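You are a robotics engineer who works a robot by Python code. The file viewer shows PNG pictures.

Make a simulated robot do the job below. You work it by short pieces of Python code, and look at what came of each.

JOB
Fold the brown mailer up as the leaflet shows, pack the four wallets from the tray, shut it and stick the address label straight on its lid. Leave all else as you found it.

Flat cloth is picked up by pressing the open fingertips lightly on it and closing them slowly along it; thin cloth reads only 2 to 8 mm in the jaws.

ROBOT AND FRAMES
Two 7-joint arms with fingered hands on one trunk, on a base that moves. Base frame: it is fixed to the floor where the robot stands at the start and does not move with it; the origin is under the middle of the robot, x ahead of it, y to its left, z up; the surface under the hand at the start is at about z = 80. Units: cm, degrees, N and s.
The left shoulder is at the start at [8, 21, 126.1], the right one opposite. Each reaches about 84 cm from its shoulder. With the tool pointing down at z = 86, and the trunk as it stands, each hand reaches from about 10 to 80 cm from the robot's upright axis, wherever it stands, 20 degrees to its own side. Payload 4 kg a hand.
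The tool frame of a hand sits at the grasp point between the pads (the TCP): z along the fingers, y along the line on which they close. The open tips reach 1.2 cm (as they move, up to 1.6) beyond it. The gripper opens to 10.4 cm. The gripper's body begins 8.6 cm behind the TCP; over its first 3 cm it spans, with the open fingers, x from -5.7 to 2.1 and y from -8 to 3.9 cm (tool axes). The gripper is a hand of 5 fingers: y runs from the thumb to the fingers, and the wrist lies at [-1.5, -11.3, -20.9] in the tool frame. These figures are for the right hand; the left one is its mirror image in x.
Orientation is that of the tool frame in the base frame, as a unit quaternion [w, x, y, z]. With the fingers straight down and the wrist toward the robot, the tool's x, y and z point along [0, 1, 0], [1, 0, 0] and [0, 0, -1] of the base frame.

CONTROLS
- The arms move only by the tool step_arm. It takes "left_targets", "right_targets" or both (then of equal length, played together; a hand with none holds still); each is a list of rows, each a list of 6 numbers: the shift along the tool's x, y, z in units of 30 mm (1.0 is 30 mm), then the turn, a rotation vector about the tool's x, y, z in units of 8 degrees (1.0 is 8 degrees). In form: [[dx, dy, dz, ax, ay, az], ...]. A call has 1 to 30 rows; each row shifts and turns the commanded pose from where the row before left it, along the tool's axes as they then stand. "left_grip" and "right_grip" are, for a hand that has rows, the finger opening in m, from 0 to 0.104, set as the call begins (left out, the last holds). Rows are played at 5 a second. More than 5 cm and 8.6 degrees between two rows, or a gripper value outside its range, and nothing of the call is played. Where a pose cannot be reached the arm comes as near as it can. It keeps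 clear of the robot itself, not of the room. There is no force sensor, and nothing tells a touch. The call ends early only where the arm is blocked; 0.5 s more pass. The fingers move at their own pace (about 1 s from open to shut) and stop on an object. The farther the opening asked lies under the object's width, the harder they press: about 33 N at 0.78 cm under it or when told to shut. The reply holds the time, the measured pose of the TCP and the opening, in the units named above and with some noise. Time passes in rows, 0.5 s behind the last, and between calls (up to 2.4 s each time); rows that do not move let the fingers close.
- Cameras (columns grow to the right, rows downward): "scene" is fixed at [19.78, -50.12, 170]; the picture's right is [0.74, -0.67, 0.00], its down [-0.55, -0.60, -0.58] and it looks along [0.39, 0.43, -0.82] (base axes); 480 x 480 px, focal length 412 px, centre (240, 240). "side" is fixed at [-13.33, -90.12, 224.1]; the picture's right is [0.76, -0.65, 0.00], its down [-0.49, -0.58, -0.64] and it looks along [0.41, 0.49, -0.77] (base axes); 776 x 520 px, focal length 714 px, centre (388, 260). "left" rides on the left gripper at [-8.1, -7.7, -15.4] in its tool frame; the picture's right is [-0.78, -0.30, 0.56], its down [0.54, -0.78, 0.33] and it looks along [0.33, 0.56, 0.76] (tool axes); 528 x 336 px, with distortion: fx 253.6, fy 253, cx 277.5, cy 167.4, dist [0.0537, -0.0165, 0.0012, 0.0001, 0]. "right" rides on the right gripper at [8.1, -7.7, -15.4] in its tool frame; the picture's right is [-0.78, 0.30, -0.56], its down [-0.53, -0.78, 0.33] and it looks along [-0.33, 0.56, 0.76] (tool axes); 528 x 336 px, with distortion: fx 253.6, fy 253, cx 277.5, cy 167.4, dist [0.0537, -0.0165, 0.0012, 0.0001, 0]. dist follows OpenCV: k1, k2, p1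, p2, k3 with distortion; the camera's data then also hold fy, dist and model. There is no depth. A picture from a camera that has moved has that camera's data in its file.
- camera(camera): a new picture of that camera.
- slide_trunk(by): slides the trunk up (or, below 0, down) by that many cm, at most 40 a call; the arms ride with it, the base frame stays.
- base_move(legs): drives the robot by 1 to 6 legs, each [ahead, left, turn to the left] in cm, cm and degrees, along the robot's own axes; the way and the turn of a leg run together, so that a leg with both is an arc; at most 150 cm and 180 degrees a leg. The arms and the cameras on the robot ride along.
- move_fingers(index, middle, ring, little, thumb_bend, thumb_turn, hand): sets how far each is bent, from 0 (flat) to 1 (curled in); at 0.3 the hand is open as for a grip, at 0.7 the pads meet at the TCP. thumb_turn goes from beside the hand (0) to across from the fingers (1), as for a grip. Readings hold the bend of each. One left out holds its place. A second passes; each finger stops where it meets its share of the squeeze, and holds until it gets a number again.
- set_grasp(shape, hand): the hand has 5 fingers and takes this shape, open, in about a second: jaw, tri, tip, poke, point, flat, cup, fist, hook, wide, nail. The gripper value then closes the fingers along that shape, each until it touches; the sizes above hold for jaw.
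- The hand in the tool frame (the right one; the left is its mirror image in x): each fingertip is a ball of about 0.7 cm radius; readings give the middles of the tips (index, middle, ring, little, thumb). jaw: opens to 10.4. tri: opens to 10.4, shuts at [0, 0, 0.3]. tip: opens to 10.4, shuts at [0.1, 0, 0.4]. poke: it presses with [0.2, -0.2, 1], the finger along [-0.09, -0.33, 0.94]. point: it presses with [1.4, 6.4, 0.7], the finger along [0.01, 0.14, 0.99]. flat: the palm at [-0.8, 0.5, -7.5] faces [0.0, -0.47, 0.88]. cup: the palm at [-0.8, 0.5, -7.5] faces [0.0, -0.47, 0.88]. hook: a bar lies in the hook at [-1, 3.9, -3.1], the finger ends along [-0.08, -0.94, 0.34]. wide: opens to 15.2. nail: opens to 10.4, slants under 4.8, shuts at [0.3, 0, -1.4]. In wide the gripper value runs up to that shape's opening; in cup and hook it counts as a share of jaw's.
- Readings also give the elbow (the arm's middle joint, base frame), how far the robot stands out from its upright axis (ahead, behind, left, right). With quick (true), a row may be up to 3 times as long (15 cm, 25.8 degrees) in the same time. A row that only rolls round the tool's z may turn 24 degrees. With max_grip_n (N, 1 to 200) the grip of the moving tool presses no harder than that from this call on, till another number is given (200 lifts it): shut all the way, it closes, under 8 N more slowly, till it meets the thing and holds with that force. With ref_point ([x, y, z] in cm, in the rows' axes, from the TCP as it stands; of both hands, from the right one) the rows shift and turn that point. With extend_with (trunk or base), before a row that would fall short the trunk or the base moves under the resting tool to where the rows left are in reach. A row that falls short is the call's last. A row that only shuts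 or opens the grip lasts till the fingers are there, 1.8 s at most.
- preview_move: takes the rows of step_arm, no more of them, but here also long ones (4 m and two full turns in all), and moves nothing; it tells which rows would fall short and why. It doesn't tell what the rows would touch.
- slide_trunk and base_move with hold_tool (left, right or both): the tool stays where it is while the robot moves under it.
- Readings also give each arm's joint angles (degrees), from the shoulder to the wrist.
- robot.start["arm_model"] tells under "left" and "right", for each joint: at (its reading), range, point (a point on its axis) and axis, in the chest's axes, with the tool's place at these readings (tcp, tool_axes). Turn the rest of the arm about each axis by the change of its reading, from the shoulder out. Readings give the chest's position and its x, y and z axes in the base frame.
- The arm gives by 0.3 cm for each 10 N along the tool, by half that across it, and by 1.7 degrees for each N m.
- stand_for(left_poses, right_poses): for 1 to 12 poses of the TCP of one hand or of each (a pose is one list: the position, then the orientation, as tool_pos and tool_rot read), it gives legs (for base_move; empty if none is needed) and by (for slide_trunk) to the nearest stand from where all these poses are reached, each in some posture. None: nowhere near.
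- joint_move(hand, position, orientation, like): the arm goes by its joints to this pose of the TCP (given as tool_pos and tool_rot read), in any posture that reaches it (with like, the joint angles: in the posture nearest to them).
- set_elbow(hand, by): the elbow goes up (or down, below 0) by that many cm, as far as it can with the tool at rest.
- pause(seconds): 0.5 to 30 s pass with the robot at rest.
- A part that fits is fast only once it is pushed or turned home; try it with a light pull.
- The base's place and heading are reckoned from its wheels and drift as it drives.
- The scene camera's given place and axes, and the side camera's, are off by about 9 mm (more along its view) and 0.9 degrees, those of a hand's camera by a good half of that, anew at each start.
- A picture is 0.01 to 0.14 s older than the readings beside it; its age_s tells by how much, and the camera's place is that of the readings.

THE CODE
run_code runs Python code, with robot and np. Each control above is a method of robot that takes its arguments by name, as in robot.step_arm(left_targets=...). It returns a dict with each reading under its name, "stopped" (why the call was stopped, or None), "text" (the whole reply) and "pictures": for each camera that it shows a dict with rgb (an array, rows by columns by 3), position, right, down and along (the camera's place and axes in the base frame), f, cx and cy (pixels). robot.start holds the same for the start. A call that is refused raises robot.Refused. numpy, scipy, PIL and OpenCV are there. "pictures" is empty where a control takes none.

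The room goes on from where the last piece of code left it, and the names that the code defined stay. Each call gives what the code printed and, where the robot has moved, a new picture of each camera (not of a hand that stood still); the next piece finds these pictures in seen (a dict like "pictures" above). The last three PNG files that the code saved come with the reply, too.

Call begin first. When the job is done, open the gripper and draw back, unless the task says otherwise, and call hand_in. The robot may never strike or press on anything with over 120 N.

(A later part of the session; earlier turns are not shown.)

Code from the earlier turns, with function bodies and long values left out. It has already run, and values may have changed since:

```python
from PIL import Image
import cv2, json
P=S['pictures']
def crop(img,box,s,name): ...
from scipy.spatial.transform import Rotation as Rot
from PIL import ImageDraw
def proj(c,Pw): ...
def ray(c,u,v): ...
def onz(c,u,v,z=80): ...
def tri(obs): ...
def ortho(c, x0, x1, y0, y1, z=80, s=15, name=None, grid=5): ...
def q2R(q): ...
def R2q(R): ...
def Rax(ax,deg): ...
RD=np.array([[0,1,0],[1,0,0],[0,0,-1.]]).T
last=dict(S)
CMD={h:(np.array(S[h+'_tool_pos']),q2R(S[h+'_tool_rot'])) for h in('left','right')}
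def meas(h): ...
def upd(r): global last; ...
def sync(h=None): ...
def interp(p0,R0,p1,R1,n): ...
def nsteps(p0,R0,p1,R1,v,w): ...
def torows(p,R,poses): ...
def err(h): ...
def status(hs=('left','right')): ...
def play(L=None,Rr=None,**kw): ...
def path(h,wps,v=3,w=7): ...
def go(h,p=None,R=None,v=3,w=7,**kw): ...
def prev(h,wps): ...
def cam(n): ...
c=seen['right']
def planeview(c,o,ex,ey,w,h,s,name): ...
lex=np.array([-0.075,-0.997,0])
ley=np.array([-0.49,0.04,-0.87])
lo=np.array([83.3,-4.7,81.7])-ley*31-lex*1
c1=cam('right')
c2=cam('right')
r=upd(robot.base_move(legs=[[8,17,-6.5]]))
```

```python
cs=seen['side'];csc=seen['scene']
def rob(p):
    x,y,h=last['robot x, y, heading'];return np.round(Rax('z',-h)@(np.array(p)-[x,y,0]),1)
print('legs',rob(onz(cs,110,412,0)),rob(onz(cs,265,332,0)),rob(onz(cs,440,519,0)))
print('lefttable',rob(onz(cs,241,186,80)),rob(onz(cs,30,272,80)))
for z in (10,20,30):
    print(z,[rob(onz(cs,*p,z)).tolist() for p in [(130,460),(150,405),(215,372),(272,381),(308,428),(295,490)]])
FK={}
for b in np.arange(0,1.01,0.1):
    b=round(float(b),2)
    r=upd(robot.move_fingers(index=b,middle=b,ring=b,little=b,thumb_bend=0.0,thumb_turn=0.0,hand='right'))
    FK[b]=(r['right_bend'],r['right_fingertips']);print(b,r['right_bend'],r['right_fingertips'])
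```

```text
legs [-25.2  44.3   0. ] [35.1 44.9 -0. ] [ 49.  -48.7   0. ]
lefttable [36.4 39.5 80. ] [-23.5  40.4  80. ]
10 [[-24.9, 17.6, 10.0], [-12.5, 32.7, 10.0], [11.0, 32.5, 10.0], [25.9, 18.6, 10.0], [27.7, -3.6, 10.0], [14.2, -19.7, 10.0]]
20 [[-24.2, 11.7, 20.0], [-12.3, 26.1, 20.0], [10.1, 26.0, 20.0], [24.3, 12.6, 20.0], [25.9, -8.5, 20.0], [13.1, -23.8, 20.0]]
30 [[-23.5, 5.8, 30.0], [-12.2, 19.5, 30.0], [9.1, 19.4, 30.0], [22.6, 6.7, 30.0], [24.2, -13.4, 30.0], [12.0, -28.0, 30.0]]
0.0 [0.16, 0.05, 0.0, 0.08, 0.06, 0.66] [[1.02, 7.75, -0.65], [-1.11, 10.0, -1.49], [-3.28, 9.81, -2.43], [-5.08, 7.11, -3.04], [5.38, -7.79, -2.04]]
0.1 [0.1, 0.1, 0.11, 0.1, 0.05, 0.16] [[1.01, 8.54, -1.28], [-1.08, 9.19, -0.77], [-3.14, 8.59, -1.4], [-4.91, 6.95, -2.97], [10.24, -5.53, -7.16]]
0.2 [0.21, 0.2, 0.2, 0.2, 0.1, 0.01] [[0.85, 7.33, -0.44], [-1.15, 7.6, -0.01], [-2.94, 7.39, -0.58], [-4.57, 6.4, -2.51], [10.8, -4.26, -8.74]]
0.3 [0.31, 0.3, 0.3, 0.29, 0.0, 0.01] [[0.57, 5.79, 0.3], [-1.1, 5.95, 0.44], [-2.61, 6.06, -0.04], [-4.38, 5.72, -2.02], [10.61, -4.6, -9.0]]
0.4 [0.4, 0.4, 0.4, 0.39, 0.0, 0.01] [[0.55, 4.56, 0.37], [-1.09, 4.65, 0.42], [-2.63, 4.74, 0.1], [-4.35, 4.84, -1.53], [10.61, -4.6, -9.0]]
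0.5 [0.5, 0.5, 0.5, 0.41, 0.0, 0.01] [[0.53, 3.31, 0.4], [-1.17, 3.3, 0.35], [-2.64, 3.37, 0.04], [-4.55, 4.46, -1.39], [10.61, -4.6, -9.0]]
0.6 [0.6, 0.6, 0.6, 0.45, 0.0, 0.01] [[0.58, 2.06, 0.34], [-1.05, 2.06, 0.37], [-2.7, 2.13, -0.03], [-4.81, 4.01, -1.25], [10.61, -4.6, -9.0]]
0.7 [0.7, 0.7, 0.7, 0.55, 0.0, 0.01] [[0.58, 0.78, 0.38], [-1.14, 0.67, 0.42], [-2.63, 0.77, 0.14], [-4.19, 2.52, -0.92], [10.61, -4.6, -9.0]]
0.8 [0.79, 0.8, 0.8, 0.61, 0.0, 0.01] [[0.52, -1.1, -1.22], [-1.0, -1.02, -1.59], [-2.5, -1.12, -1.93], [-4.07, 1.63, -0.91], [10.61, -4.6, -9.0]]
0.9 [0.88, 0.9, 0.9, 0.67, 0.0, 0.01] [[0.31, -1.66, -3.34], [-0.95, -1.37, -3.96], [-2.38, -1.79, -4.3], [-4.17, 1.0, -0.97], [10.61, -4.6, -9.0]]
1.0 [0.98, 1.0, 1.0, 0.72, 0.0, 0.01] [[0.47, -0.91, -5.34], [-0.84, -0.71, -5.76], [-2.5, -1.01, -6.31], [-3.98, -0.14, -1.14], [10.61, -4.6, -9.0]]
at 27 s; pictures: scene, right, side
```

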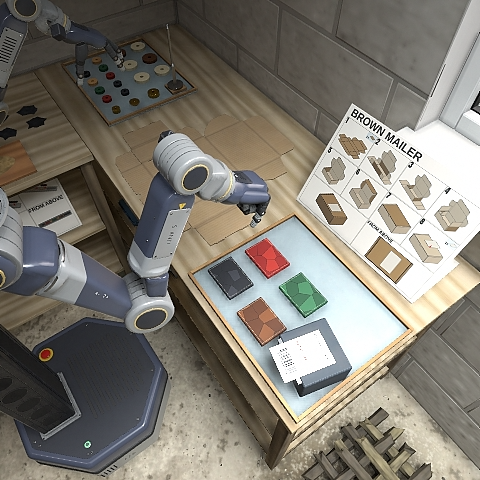

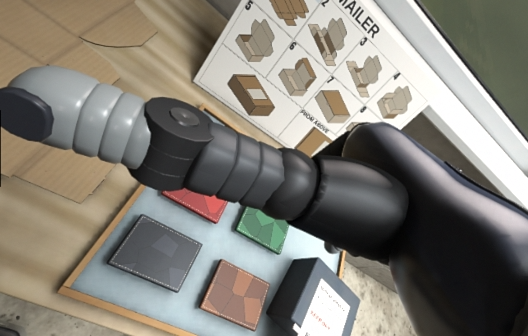

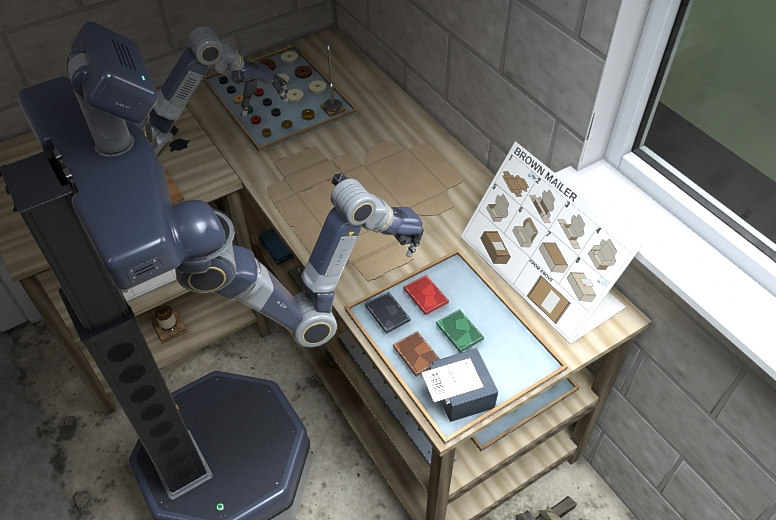

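```python
SH={}
for s in ['poke','point','flat','hook','nail','tip','tri','jaw']:
    r=upd(robot.set_grasp(shape=s,hand='right')); r=upd(robot.pause(seconds=0.8))
    SH[s]=r['right_fingertips'];print(s,r['right_bend'],r['right_fingertips'],r['right_grip_width'])
r=upd(robot.base_move(legs=[[0,7,0]]));sync();print(last['robot x, y, heading']);status()
```

```text
poke [0.71, 0.93, 0.95, 0.96, 1.0, 1.0] [[0.16, -0.04, 0.28], [-0.94, -0.44, -4.67], [-2.52, -0.61, -5.55], [-3.7, -0.85, -6.24], [0.61, -0.35, -4.11]] 0.0
point [0.28, 1.0, 1.0, 1.0, 0.99, 0.87] [[1.38, 6.29, -0.07], [-0.91, -0.76, -5.84], [-2.46, -0.89, -6.23], [-3.73, -0.96, -6.68], [1.77, 3.12, -2.67]] 0.0
flat [0.01, 0.0, 0.0, 0.0, 0.32, 0.0] [[1.24, 9.66, -2.5], [-1.09, 10.68, -2.04], [-3.18, 9.78, -2.33], [-5.41, 7.53, -3.49], [4.25, 5.63, -4.74]] 9.62
hook [0.59, 0.53, 0.57, 0.67, 0.76, 0.13] [[0.73, 3.29, -1.66], [-0.96, 3.74, -0.99], [-2.83, 3.19, -1.53], [-4.76, 2.08, -3.03], [4.86, 4.82, -4.23]] 4.0
nail [0.3, 0.93, 0.95, 0.96, 0.35, 0.97] [[0.06, 5.76, 0.17], [-0.91, -0.38, -4.65], [-2.51, -0.65, -5.51], [-3.65, -0.76, -6.1], [0.02, -5.92, 0.1]] 9.76
tip [0.3, 0.93, 0.95, 0.96, 0.35, 0.97] [[0.06, 5.76, 0.17], [-0.91, -0.38, -4.65], [-2.51, -0.65, -5.51], [-3.65, -0.76, -6.1], [0.02, -5.92, 0.1]] 9.76
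tri [0.3, 0.3, 0.95, 0.96, 0.35, 0.97] [[0.93, 5.89, 0.32], [-0.87, 5.93, 0.44], [-2.51, -0.65, -5.51], [-3.65, -0.76, -6.1], [0.02, -5.92, 0.1]] 9.76
jaw [0.3, 0.3, 0.3, 0.3, 0.35, 0.97] [[0.63, 5.86, 0.3], [-1.1, 5.85, 0.42], [-2.88, 5.9, -0.02], [-4.3, 5.75, -1.92], [0.02, -5.92, 0.1]] 9.76
[9.85, 23.66, -6.7]
left pos [59.78, 53.79, 107.87] err [0. 0. 0.] 0.0 w 10.35 J [64.6, 50.8, -43.5, 111.1, 46.5, -102.3, 8.4] elb [30.86, 63.38, 106.0]
right pos [54.72, -5.79, 108.35] err [0. 0. 0.] 0.0 w 9.76 J [18.8, 38.8, -9.4, 114.6, 12.6, -115.2, -0.3] elb [30.75, -5.99, 101.23]
at 43 s; pictures: scene, right, left, side
```

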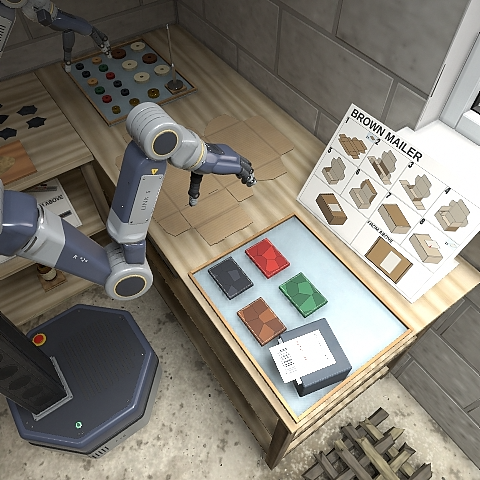

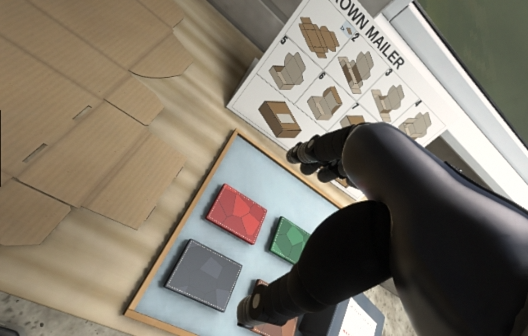

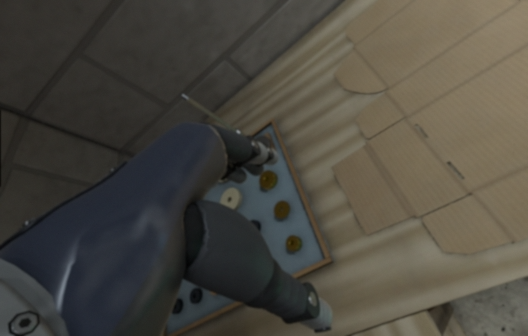

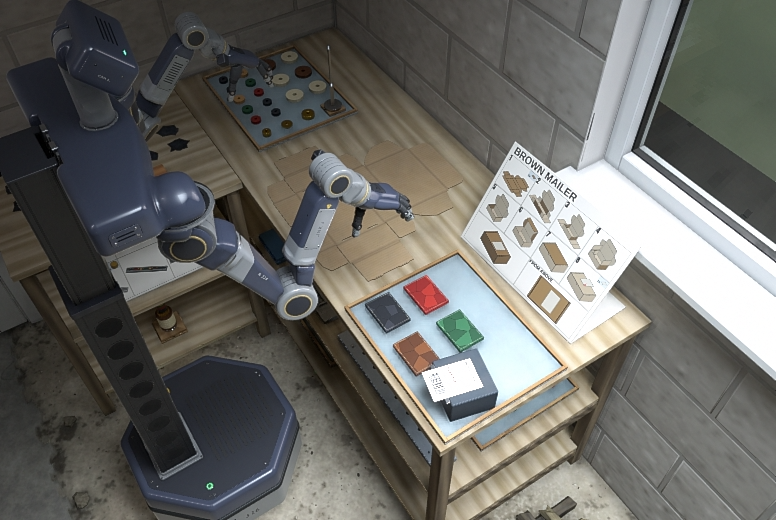

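```python
def snap(n):
    r=upd(robot.camera(camera=n));c=dict(r['pictures'][n]);c['name']=n
    return c
def Rw(yaw=0,pitch=0,roll=0):
    # yaw about world z (from robot heading), pitch>0: fingers swing forward, roll about ahead axis
    return Rax('z',-6.7+yaw)@Rax('y',-pitch)@Rax('x',roll)@RD
CAL=[snap('right'),snap('left')]
for p,R in [([62,10,100],Rw(0)),([66,22,96],Rw(30)),([72,15,94],Rw(60,0)),([70,12,100],Rw(20,20)),([60,12,92],Rw(10,-15)),([58,8,100],Rw(-20,0))]:
    t=prev('right',[(p,R)])
    if 'every row' not in t: print('skip',p,t);continue
    go('right',p,R);robot.pause(seconds=0.5);CAL.append(snap('right'));print(p,err('right'))
go('right',[54,-8,106],Rw())
ims=[Image.fromarray(c['rgb']) for c in CAL[2:]]
def sheet(ims,n,name):
    w=max(i.width for i in ims);h=max(i.height for i in ims)
    W=Image.new('RGB',(w*n,h*((len(ims)+n-1)//n)))
    for k,i in enumerate(ims):W.paste(i,(w*(k%n),h*(k//n)))
    W.save(name)
sheet(ims,2,'a.png')
```

```text
[62, 10, 100] (array([-0.09, -0.66, -0.16]), 0.8)
[66, 22, 96] (array([ 0.09, -0.73,  0.26]), 0.8)
[72, 15, 94] (array([-0.28, -0.76,  0.04]), 0.8)
[70, 12, 100] (array([-0.21, -0.74,  0.11]), 0.8)
[60, 12, 92] (array([ 0.07, -0.73, -0.09]), 0.8)
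[58, 8, 100] (array([-0.12, -0.84, -0.19]), 0.8)
at 63 s; pictures: scene, right, left, side, a.png
```

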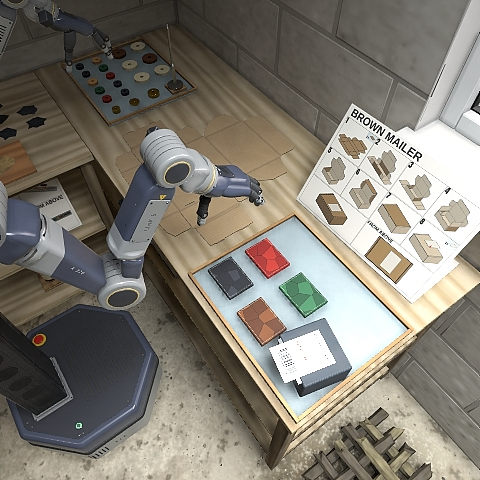

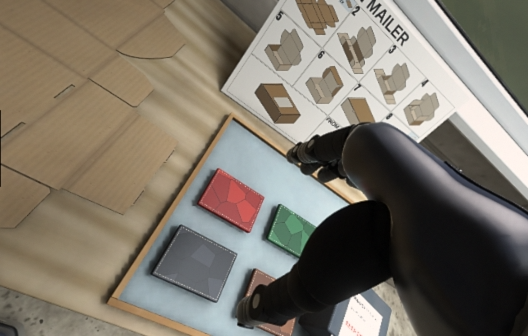

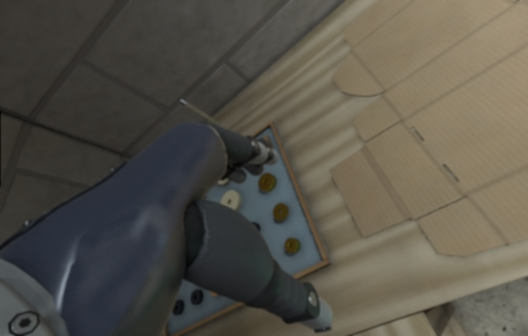

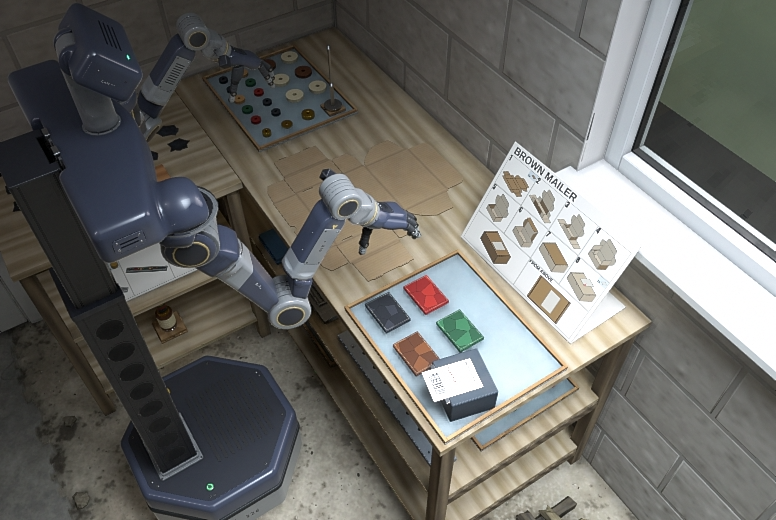

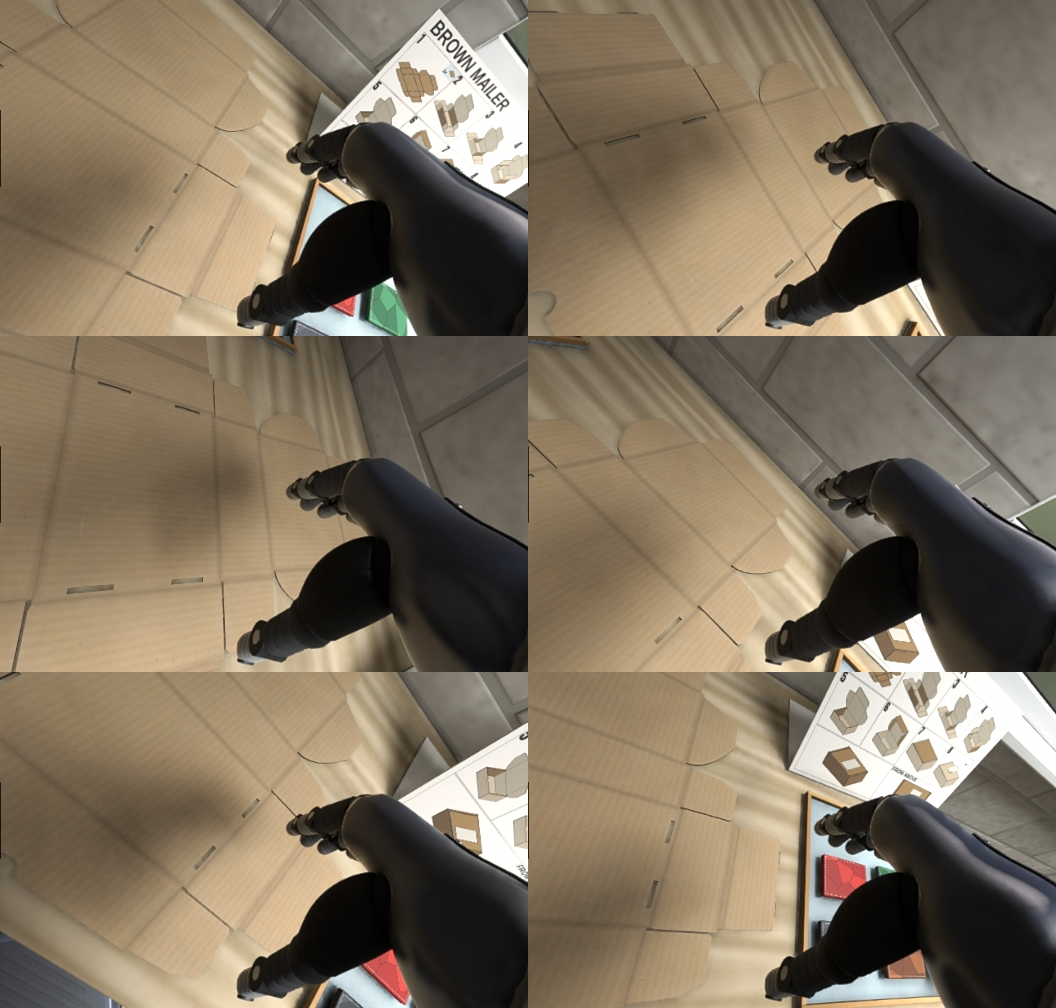

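```python
def avgmeas(n=4):
    acc={'left':[],'right':[]}
    for i in range(n):
        upd(robot.pause(seconds=0.5))
        for h in acc: acc[h].append(meas(h))
    return {h:(np.mean([a[0] for a in v],0),Rot.from_matrix([a[1] for a in v]).mean().as_matrix()) for h,v in acc.items()}
m=avgmeas();print(last['robot x, y, heading'],last['chest position'],last['chest axes'])
for h in m: CMD[h]=m[h]
CAL=CAL[2:]
CAL.append(snap('right'));CAL.append(snap('left'))
for p,R in [([64,42,100],Rw(0)),([66,32,96],Rw(-30)),([72,36,94],Rw(-60,0)),([72,40,100],Rw(-20,20)),([62,40,92],Rw(-10,-15)),([60,44,100],Rw(20,0))]:
    t=prev('left',[(p,R)])
    if 'every row' not in t: print('skip',p,t);continue
    go('left',p,R);robot.pause(seconds=0.5);CAL.append(snap('left'));print(p,err('left'))
go('left',[58,50,106],Rw())
sheet([Image.fromarray(c['rgb']) for c in CAL[8:]],2,'a.png');status()
```

```text
[9.84, 23.66, -6.7] [10.17, 23.64, 126.09] [[0.9929, -0.119, -0.0023], [0.119, 0.9929, -0.0005], [0.0023, 0.0002, 1.0]]
[64, 42, 100] (array([0.07, 0.  , 0.07]), 0.3)
[66, 32, 96] (array([ 0.  , -0.03,  0.08]), 0.3)
[72, 36, 94] (array([ 0.02, -0.05,  0.06]), 0.3)
[72, 40, 100] (array([-0.04,  0.01,  0.06]), 0.4)
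[62, 40, 92] (array([ 0.07, -0.05,  0.26]), 0.4)
[60, 44, 100] (array([-0.13,  0.19,  0.2 ]), 0.5)
left pos [58.06, 50.0, 105.89] err [ 0.06  0.   -0.11] 0.3 w 10.39 J [63.7, 43.1, -45.1, 117.0, 40.5, -103.0, 8.7] elb [29.9, 60.51, 103.46]
right pos [53.91, -9.04, 105.81] err [-0.13 -0.17 -0.11] 0.0 w 9.76 J [19.1, 34.3, -3.9, 114.4, 12.6, -112.1, -6.2] elb [29.03, -5.14, 100.12]
at 83 s; pictures: scene, left, side, a.png
```

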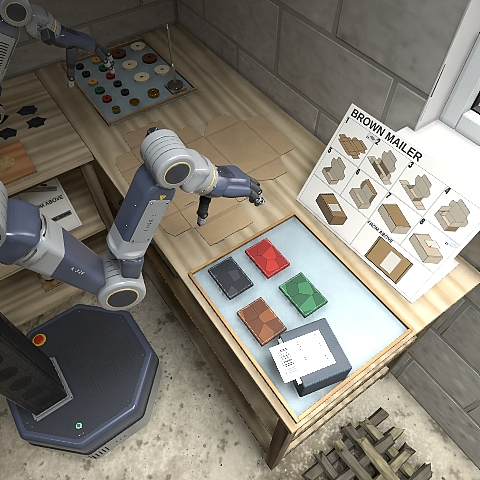

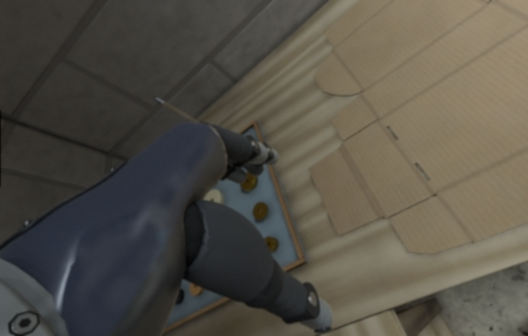

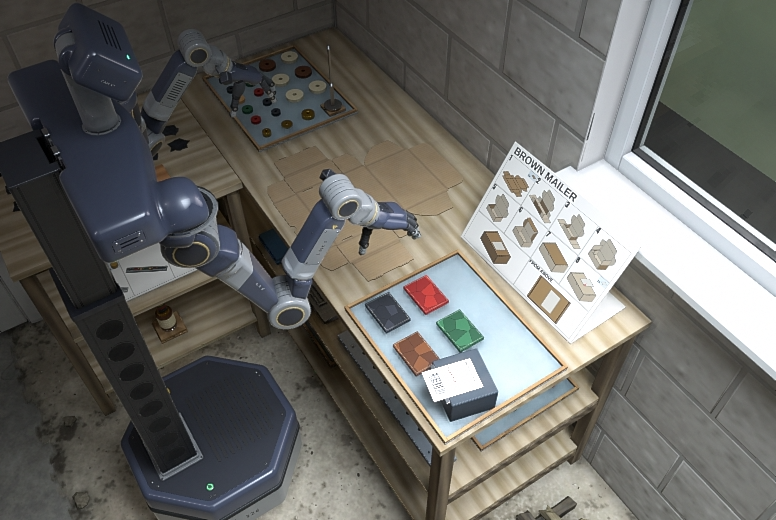

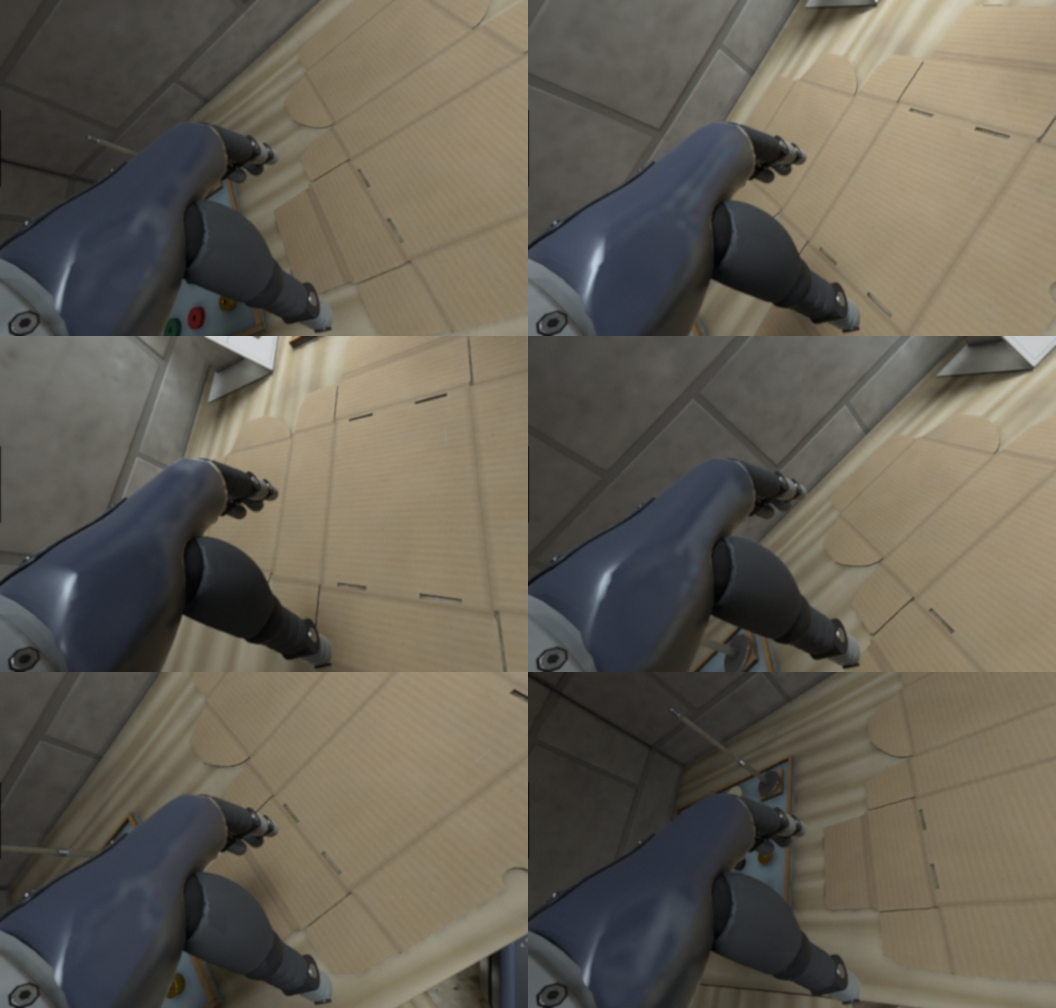

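```python
from scipy.optimize import least_squares
def handmask(n):
    m=np.ones((336,528),np.uint8)
    poly=np.array([(280,145),(320,128),(375,115),(460,155),(528,185),(528,336),(230,336),(232,295),(290,255),(310,215),(335,195),(290,180)])
    if n=='left': poly=np.array([(282,145),(240,125),(190,115),(80,185),(0,235),(0,336),(338,336),(335,300),(280,255),(255,210),(235,195),(280,175)])
    cv2.fillPoly(m,[poly],0);m[:,:4]=0;return m
def orth2(c,x0,x1,y0,y1,z,s):
    xs=np.arange(x1,x0,-1/s);ys=np.arange(y1,y0,-1/s)
    X,Y=np.meshgrid(xs,ys,indexing='ij');pts=np.stack([X.ravel(),Y.ravel(),np.full(X.size,z)],1)
    uv=proj(c,pts).reshape(X.shape+(2,)).astype(np.float32)
    g=cv2.cvtColor(c['rgb'],cv2.COLOR_RGB2GRAY).astype(np.float32)
    im=cv2.remap(g,uv[...,0]-.5,uv[...,1]-.5,cv2.INTER_CUBIC)
    m=handmask(c['name']) if c['name'] in('left','right') else np.ones(g.shape,np.uint8)
    mm=cv2.remap(m,uv[...,0]-.5,uv[...,1]-.5,cv2.INTER_NEAREST)
    d=pts-c['position'];z_=d@c['along'];mm=mm*((z_>0.55*np.linalg.norm(d,axis=1)).reshape(X.shape))
    im=np.log(im+5);im=cv2.GaussianBlur(im,(0,0),s*0.15)-cv2.GaussianBlur(im,(0,0),s*0.8)
    return im,mm.astype(np.uint8)
BX=(45,105,-5,60);s=16
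for k in('scene','side'):P[k]['name']=k
O=[orth2(c,*BX,80.2,s) for c in CAL]
ims=[Image.fromarray(np.clip(128+o*m*700,0,255).astype(np.uint8)).convert('RGB').resize((390,360)) for o,m in O]
sheet(ims,4,'a.png')
ortho(CAL[1],45,105,-5,60,80.2,16,'b.png');ortho(CAL[0],45,105,-5,60,80.2,16,'c.png')
```

```text
code12:17: RuntimeWarning: invalid value encountered in log
  im=np.log(im+5);im=cv2.GaussianBlur(im,(0,0),s*0.15)-cv2.GaussianBlur(im,(0,0),s*0.8)
code12:22: RuntimeWarning: invalid value encountered in cast
  ims=[Image.fromarray(np.clip(128+o*m*700,0,255).astype(np.uint8)).convert('RGB').resize((390,360)) for o,m in O]
at 83 s; pictures: a.png, b.png, c.png
```

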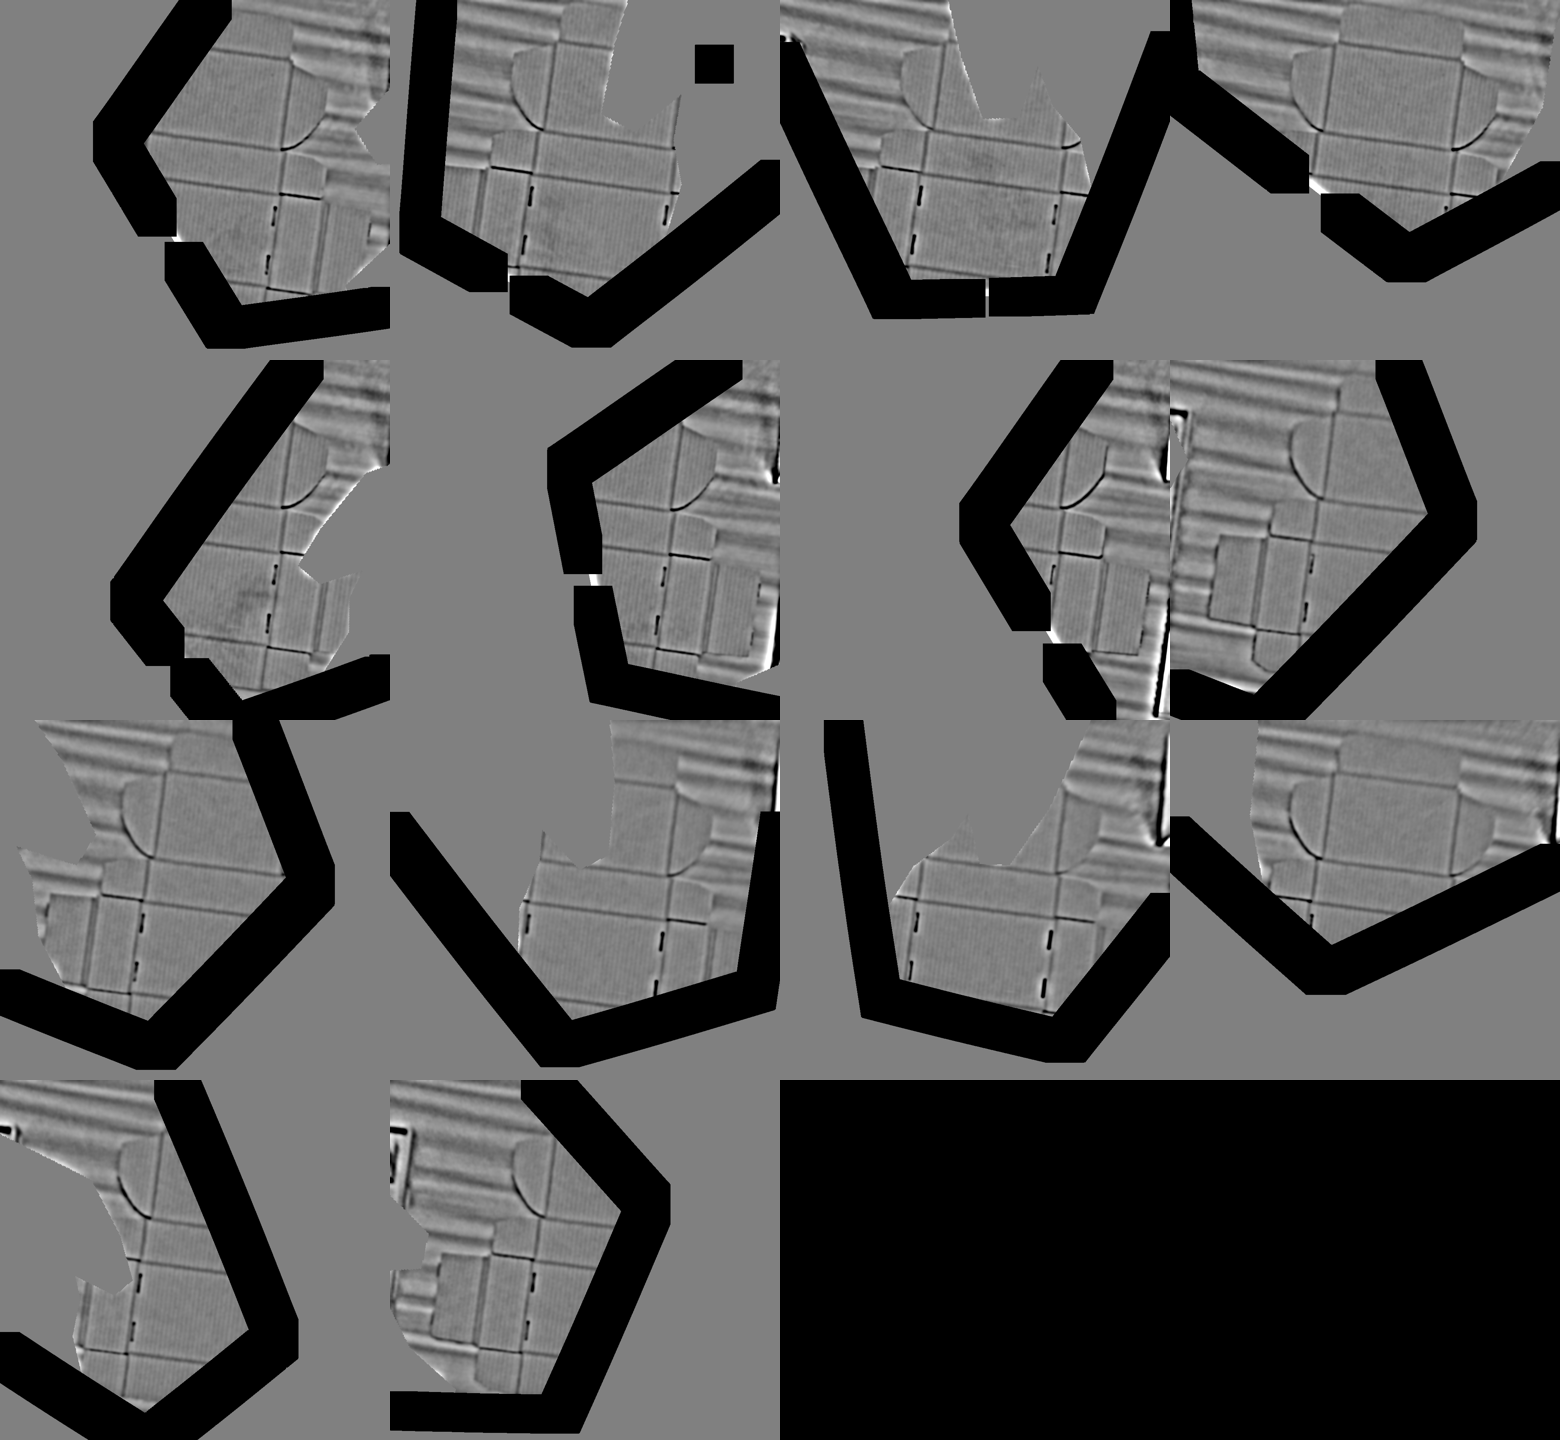

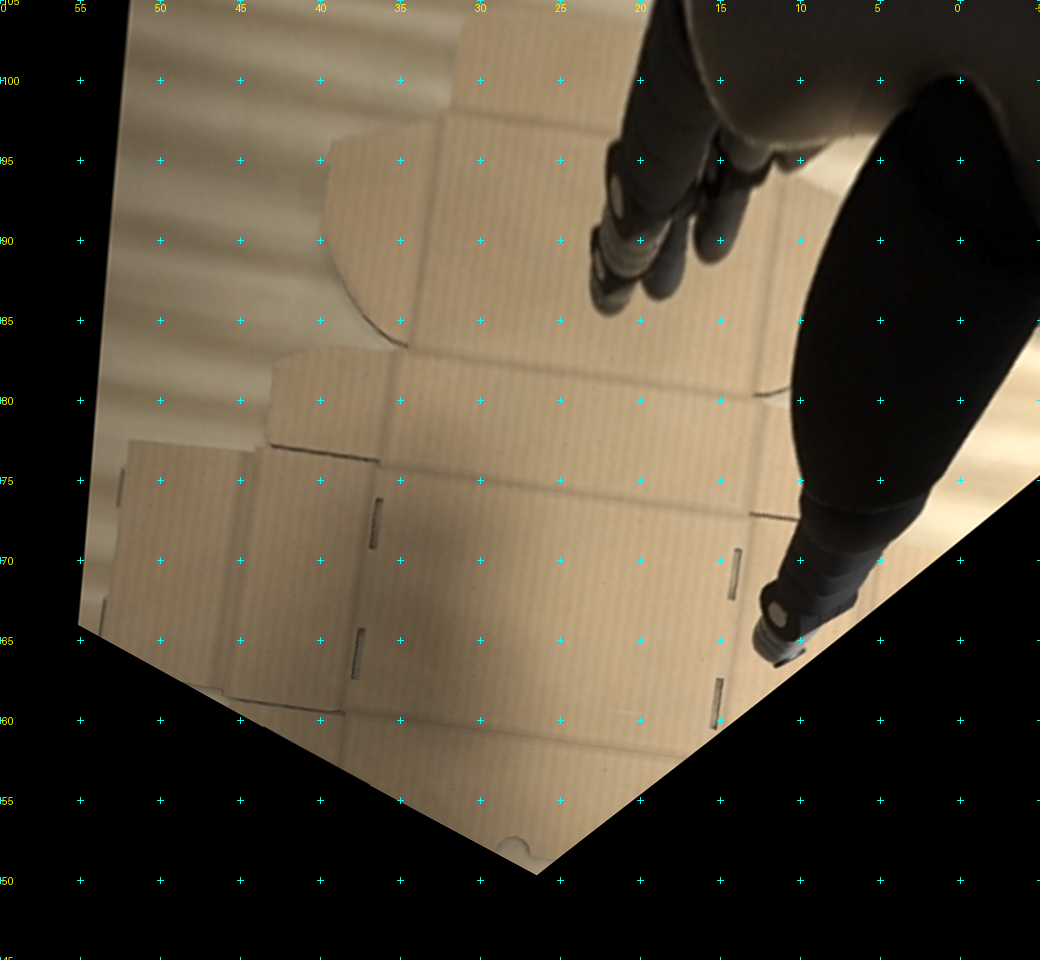

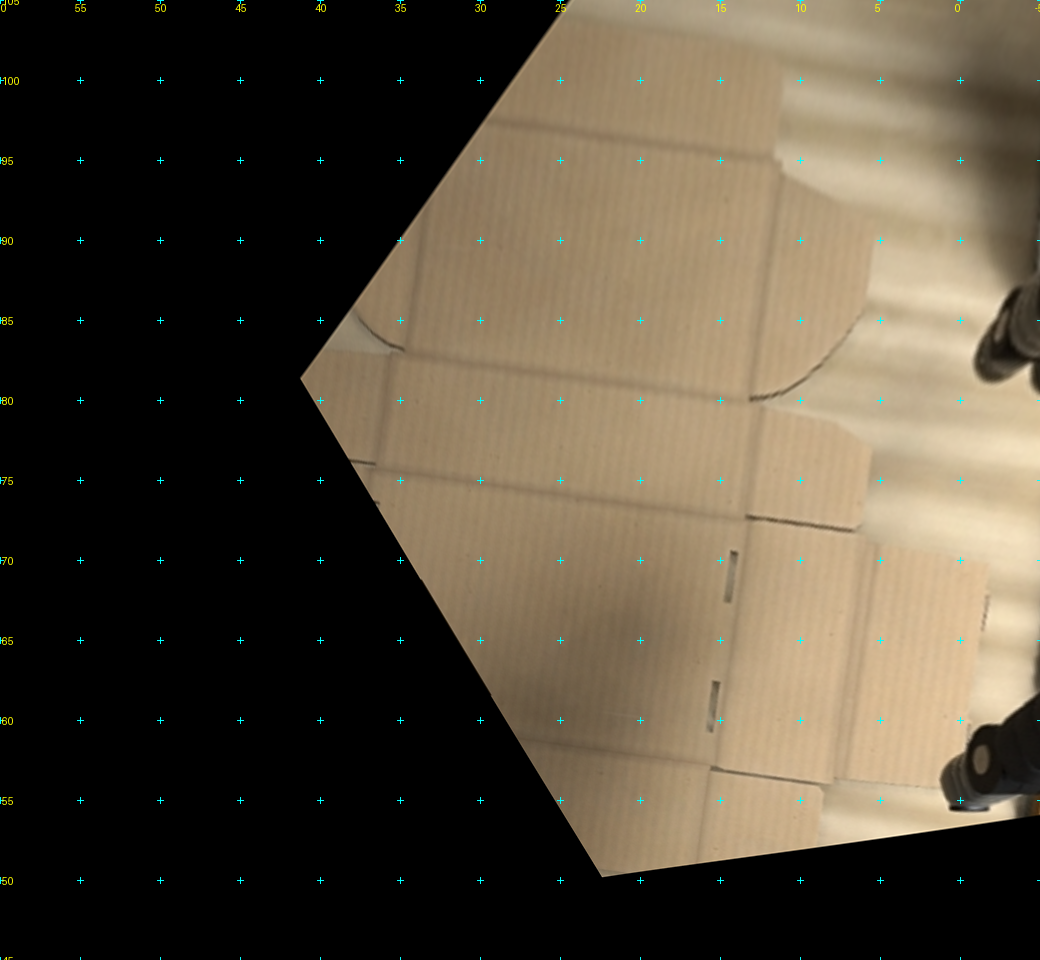

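```python
def orth2(c,x0,x1,y0,y1,z,s):
    xs=np.arange(x1,x0,-1/s);ys=np.arange(y1,y0,-1/s)
    X,Y=np.meshgrid(xs,ys,indexing='ij');pts=np.stack([X.ravel(),Y.ravel(),np.full(X.size,z)],1)
    uv=proj(c,pts).reshape(X.shape+(2,)).astype(np.float32)
    g=cv2.cvtColor(c['rgb'],cv2.COLOR_RGB2GRAY).astype(np.float32)
    im=cv2.remap(g,uv[...,0]-.5,uv[...,1]-.5,cv2.INTER_CUBIC,borderMode=cv2.BORDER_REPLICATE)
    m=handmask(c['name']) if c['name'] in('left','right') else np.ones(g.shape,np.uint8)
    mm=cv2.remap(m,uv[...,0]-.5,uv[...,1]-.5,cv2.INTER_NEAREST)
    d=pts-c['position'];z_=d@c['along'];mm=mm*((z_>0.55*np.linalg.norm(d,axis=1)).reshape(X.shape))
    im=np.log(np.maximum(im,0)+5);im=cv2.GaussianBlur(im,(0,0),s*0.15)-cv2.GaussianBlur(im,(0,0),s*0.7)
    return im,mm.astype(np.uint8)
ALL=CAL+[P['scene'],P['side']]
O=[orth2(c,*BX,80.2,s) for c in ALL]
FP={'sRB':(69,14.3),'sRF':(60.9,15.4),'sLB':(72.3,36.5),'sLF':(64.2,37.6),'cRB':(72.7,13.3),'cRF':(57,15.5),'cLB':(76,36.3),'cLF':(60.3,38.5),'hR':(80.1,12.9),'hL':(83.1,34.6),'tR':(95,11.3),'tL':(98,32.3),
 'eR':(71.9,6.3),'eL':(77.1,43.4),'dR':(86,6),'iL':(77.3,52),'iR':(70,-1.7),'eRF':(56,8),'eLF':(61.4,45.7)}
def px(x,y):return int(round((BX[3]-y)*s)),int(round((BX[1]-x)*s))
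h=32;sr=22;OBS={}
for k,(x,y) in FP.items():
    u,v=px(x,y)
    ok=[i for i,(o,m) in enumerate(O) if u-h-sr>=0 and m[v-h-8:v+h+8,u-h-8:u+h+8].all()]
    if len(ok)<2: continue
    ref=min(ok,key=lambda i:np.linalg.norm(ALL[i]['position']-[x,y,80])*(1 if ALL[i]['name']=='right' else 1.5))
    T=O[ref][0][v-h:v+h,u-h:u+h];L=[]
    for i in ok:
        W=O[i][0][v-h-sr:v+h+sr,u-h-sr:u+h+sr]
        if W.shape!=(2*(h+sr),)*2: continue
        r=cv2.matchTemplate(W,T,cv2.TM_CCOEFF_NORMED);_,mx,_,(a,b)=cv2.minMaxLoc(r)
        if mx<0.6 or a in(0,2*sr) or b in(0,2*sr):continue
        da=0.5*(r[b,a-1]-r[b,a+1])/(r[b,a-1]-2*r[b,a]+r[b,a+1]);db=0.5*(r[b-1,a]-r[b+1,a])/(r[b-1,a]-2*r[b,a]+r[b+1,a])
        L.append((i,proj(ALL[i],[x-(b+db-sr)/s,y-(a+da-sr)/s,80.2])[0]))
    if len(L)>=2:OBS[k]=L
def corr(c,d):
    c=dict(c);Rm=np.stack([c['right'],c['down'],c['along']],1)
    U,_,Vt=np.linalg.svd(Rm);Rm=U@Vt
    c['position']=np.array(c['position'])+Rm@d[:3];Rn=Rm@Rot.from_rotvec(np.radians(d[3:6])).as_matrix()
    c['right'],c['down'],c['along']=Rn.T;return c
names=['right','left','scene','side'];keys=list(OBS)
flat=['sRB','sRF','sLB','sLF']
def res(z):
    D={n:z[6*i:6*i+6] for i,n in enumerate(names)};pts=z[24:].reshape(-1,3)
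    C=[corr(c,D[c['name']]) for c in ALL];r=[]
    for k,p in zip(keys,pts):
        for i,uv in OBS[k]: r+=list((proj(C[i],p)[0]-uv)/0.7)
    for n in names:
        sg=(0.4,0.4) if n in('left','right') else (1.2,1.0)
        r+=list(D[n][:3]/sg[0])+list(D[n][3:]/sg[1])
    zz=np.array([pts[keys.index(k),2] for k in flat]);r+=list((zz-zz.mean())/0.03)
    return np.array(r)
z0=np.concatenate([np.zeros(24)]+[[*FP[k],80.2] for k in keys])
sol=least_squares(res,z0,loss='soft_l1');z=sol.x
DC={n:z[6*i:6*i+6] for i,n in enumerate(names)}
print(np.sqrt(np.mean(res(z0)**2)),np.sqrt(np.mean(res(z)**2)))
for n in names:print(n,np.round(DC[n],2))
PT=dict(zip(keys,z[24:].reshape(-1,3)))
for k in keys:print(k,np.round(PT[k],2),[i for i,_ in OBS[k]])
```

```text
4.913113374883623 0.5667061492703295
right [-0.23 -0.17  0.26  0.23 -0.13 -0.1 ]
left [-0.49 -0.34  0.44  0.4  -0.37  0.14]
scene [-0.02  0.04 -0.62  0.13  0.29  0.32]
side [-0.45 -0.18  0.28  0.07  0.    0.07]
sRB [68.75 14.7  80.65] [0, 2, 3, 4, 5, 6, 9, 10, 14, 15]
sRF [60.82 15.75 80.64] [0, 2, 4, 5, 9, 10, 14, 15]
sLB [71.99 36.59 80.64] [1, 2, 7, 8, 10, 11, 13, 14, 15]
sLF [64.02 37.67 80.64] [1, 2, 7, 8, 10, 12, 13, 14, 15]
cRB [72.41 13.72 80.62] [0, 2, 3, 4, 5, 6, 9, 10, 14, 15]
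cRF [57.08 15.85 80.68] [0, 4, 5, 10, 14, 15]
cLB [75.7  36.48 80.49] [1, 2, 8, 10, 11, 13, 14, 15]
cLF [60.12 38.56 80.31] [2, 7, 8, 12, 13, 14, 15]
hR [79.67 13.35 80.61] [0, 3, 4, 5, 6, 8, 9, 10, 11, 14, 15]
hL [82.94 35.01 80.2 ] [0, 1, 2, 3, 13, 14, 15]
tR [94.44 11.83 80.39] [0, 3, 4, 5, 15]
tL [97.28 32.62 80.57] [1, 3, 15]
eR [71.96  6.73 80.56] [0, 5, 6, 9, 10, 15]
eL [76.93 43.64 80.23] [1, 2, 8, 13, 14, 15]
dR [85.76  6.55 80.29] [0, 3, 4, 5, 6, 14, 15]
iL [78.55 52.35 80.24] [7, 14, 15]
eRF [56.39  8.28 80.48] [0, 5, 6]
eLF [62.44 46.17 80.22] [7, 8, 13, 14, 15]
at 83 s; pictures: none, as the robot has not moved
```

```python
WO=np.array([66.4,26.18,80.4]);WR=Rax('z',-8.2)
def toW(p): return (np.array(p,float)-WO)@WR
def toB(p): return np.array(p,float)@WR.T+WO
def camW(c,n=None):
    n=n or c['name'];c=corr(c,DC[n]);c['name']=n
    c['position']=toW(c['position'])
    for k in('right','down','along'):c[k]=WR.T@c[k]
    return c
def meas(h): return toW(last[h+'_tool_pos']),WR.T@q2R(last[h+'_tool_rot'])
for h in CMD: CMD[h]=(toW(CMD[h][0]),WR.T@CMD[h][1])
def snap(n):
    r=upd(robot.camera(camera=n));return camW(r['pictures'][n],n)
def SW(n): return camW(seen[n],n)
def Rw(yaw=0,pitch=0,roll=0): return Rax('z',yaw)@Rax('y',-pitch)@Rax('x',roll)@RD
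def tips(h):
    p,R=meas(h);return p+np.array(last[h+'_fingertips'])@R.T
def status(hs=('left','right')):
    for h in hs:
        e=err(h);print(h,'pos',np.round(meas(h)[0],2),'err',e[0],e[1],'w',last[h+'_grip_width'],'J',[round(a) for a in last[h+'_joint angles']],'elb',np.round(toW(last[h+'_elbow'])))
CW=[camW(c) for c in ALL]
def merged(cams,x0,x1,y0,y1,z,s,name):
    xs=np.arange(x1,x0,-1/s);ys=np.arange(y1,y0,-1/s)
    X,Y=np.meshgrid(xs,ys,indexing='ij');pts=np.stack([X.ravel(),Y.ravel(),np.full(X.size,z)],1)
    acc=np.zeros(X.shape+(3,));ws=np.zeros(X.shape)+1e-12
    for c in cams:
        uv=proj(c,pts).reshape(X.shape+(2,)).astype(np.float32)
        im=cv2.remap(c['rgb'],uv[...,0]-.5,uv[...,1]-.5,cv2.INTER_CUBIC).astype(float)
        m=handmask(c['name']) if c['name'] in('left','right') else np.ones(c['rgb'].shape[:2],np.uint8)
        m=cv2.distanceTransform(np.pad(m,1),cv2.DIST_L2,3)[1:-1,1:-1];m=np.minimum(m/25,1).astype(np.float32)
        mm=cv2.remap(m,uv[...,0]-.5,uv[...,1]-.5,cv2.INTER_LINEAR)
        d=pts-c['position'];z_=d@c['along'];n=np.linalg.norm(d,axis=1)
        w=mm*((z_>0.55*n)*(c['f']/n/6)**6).reshape(X.shape)*(0.2 if c['name']=='left' else 1)
        acc+=im*w[...,None];ws+=w
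    I=Image.fromarray((acc/ws[...,None]).astype(np.uint8));D=ImageDraw.Draw(I)
    for x in np.arange(np.ceil(x0/5)*5,x1+.01,5):
        for y in np.arange(np.ceil(y0/5)*5,y1+.01,5):
            u=(y1-y)*s;v=(x1-x)*s;D.line([u-3,v,u+3,v],fill=(0,255,255));D.line([u,v-3,u,v+3],fill=(0,255,255))
        D.text((2,(x1-x)*s-5),'%g'%x,fill=(255,255,0))
    for y in np.arange(np.ceil(y0/5)*5,y1+.01,5):D.text(((y1-y)*s-5,2),'%g'%y,fill=(255,255,0))
    I.save(name)
merged(CW,-22,43,-35,35,0.15,20,'a.png')
merged(CW,-35,55,-80,50,0,9,'b.png');status()
```

```text
left pos [-11.65  22.39  25.49] err [ 0.06  0.01 -0.11] 0.3 w 10.39 J [64, 43, -45, 117, 40, -103, 9] elb [-41.  29.  23.]
right pos [ -7.34 -36.64  25.41] err [-0.1  -0.19 -0.11] 0.0 w 9.76 J [19, 34, -4, 114, 13, -112, -6] elb [-33. -36.  20.]
at 83 s; pictures: a.png, b.png
```

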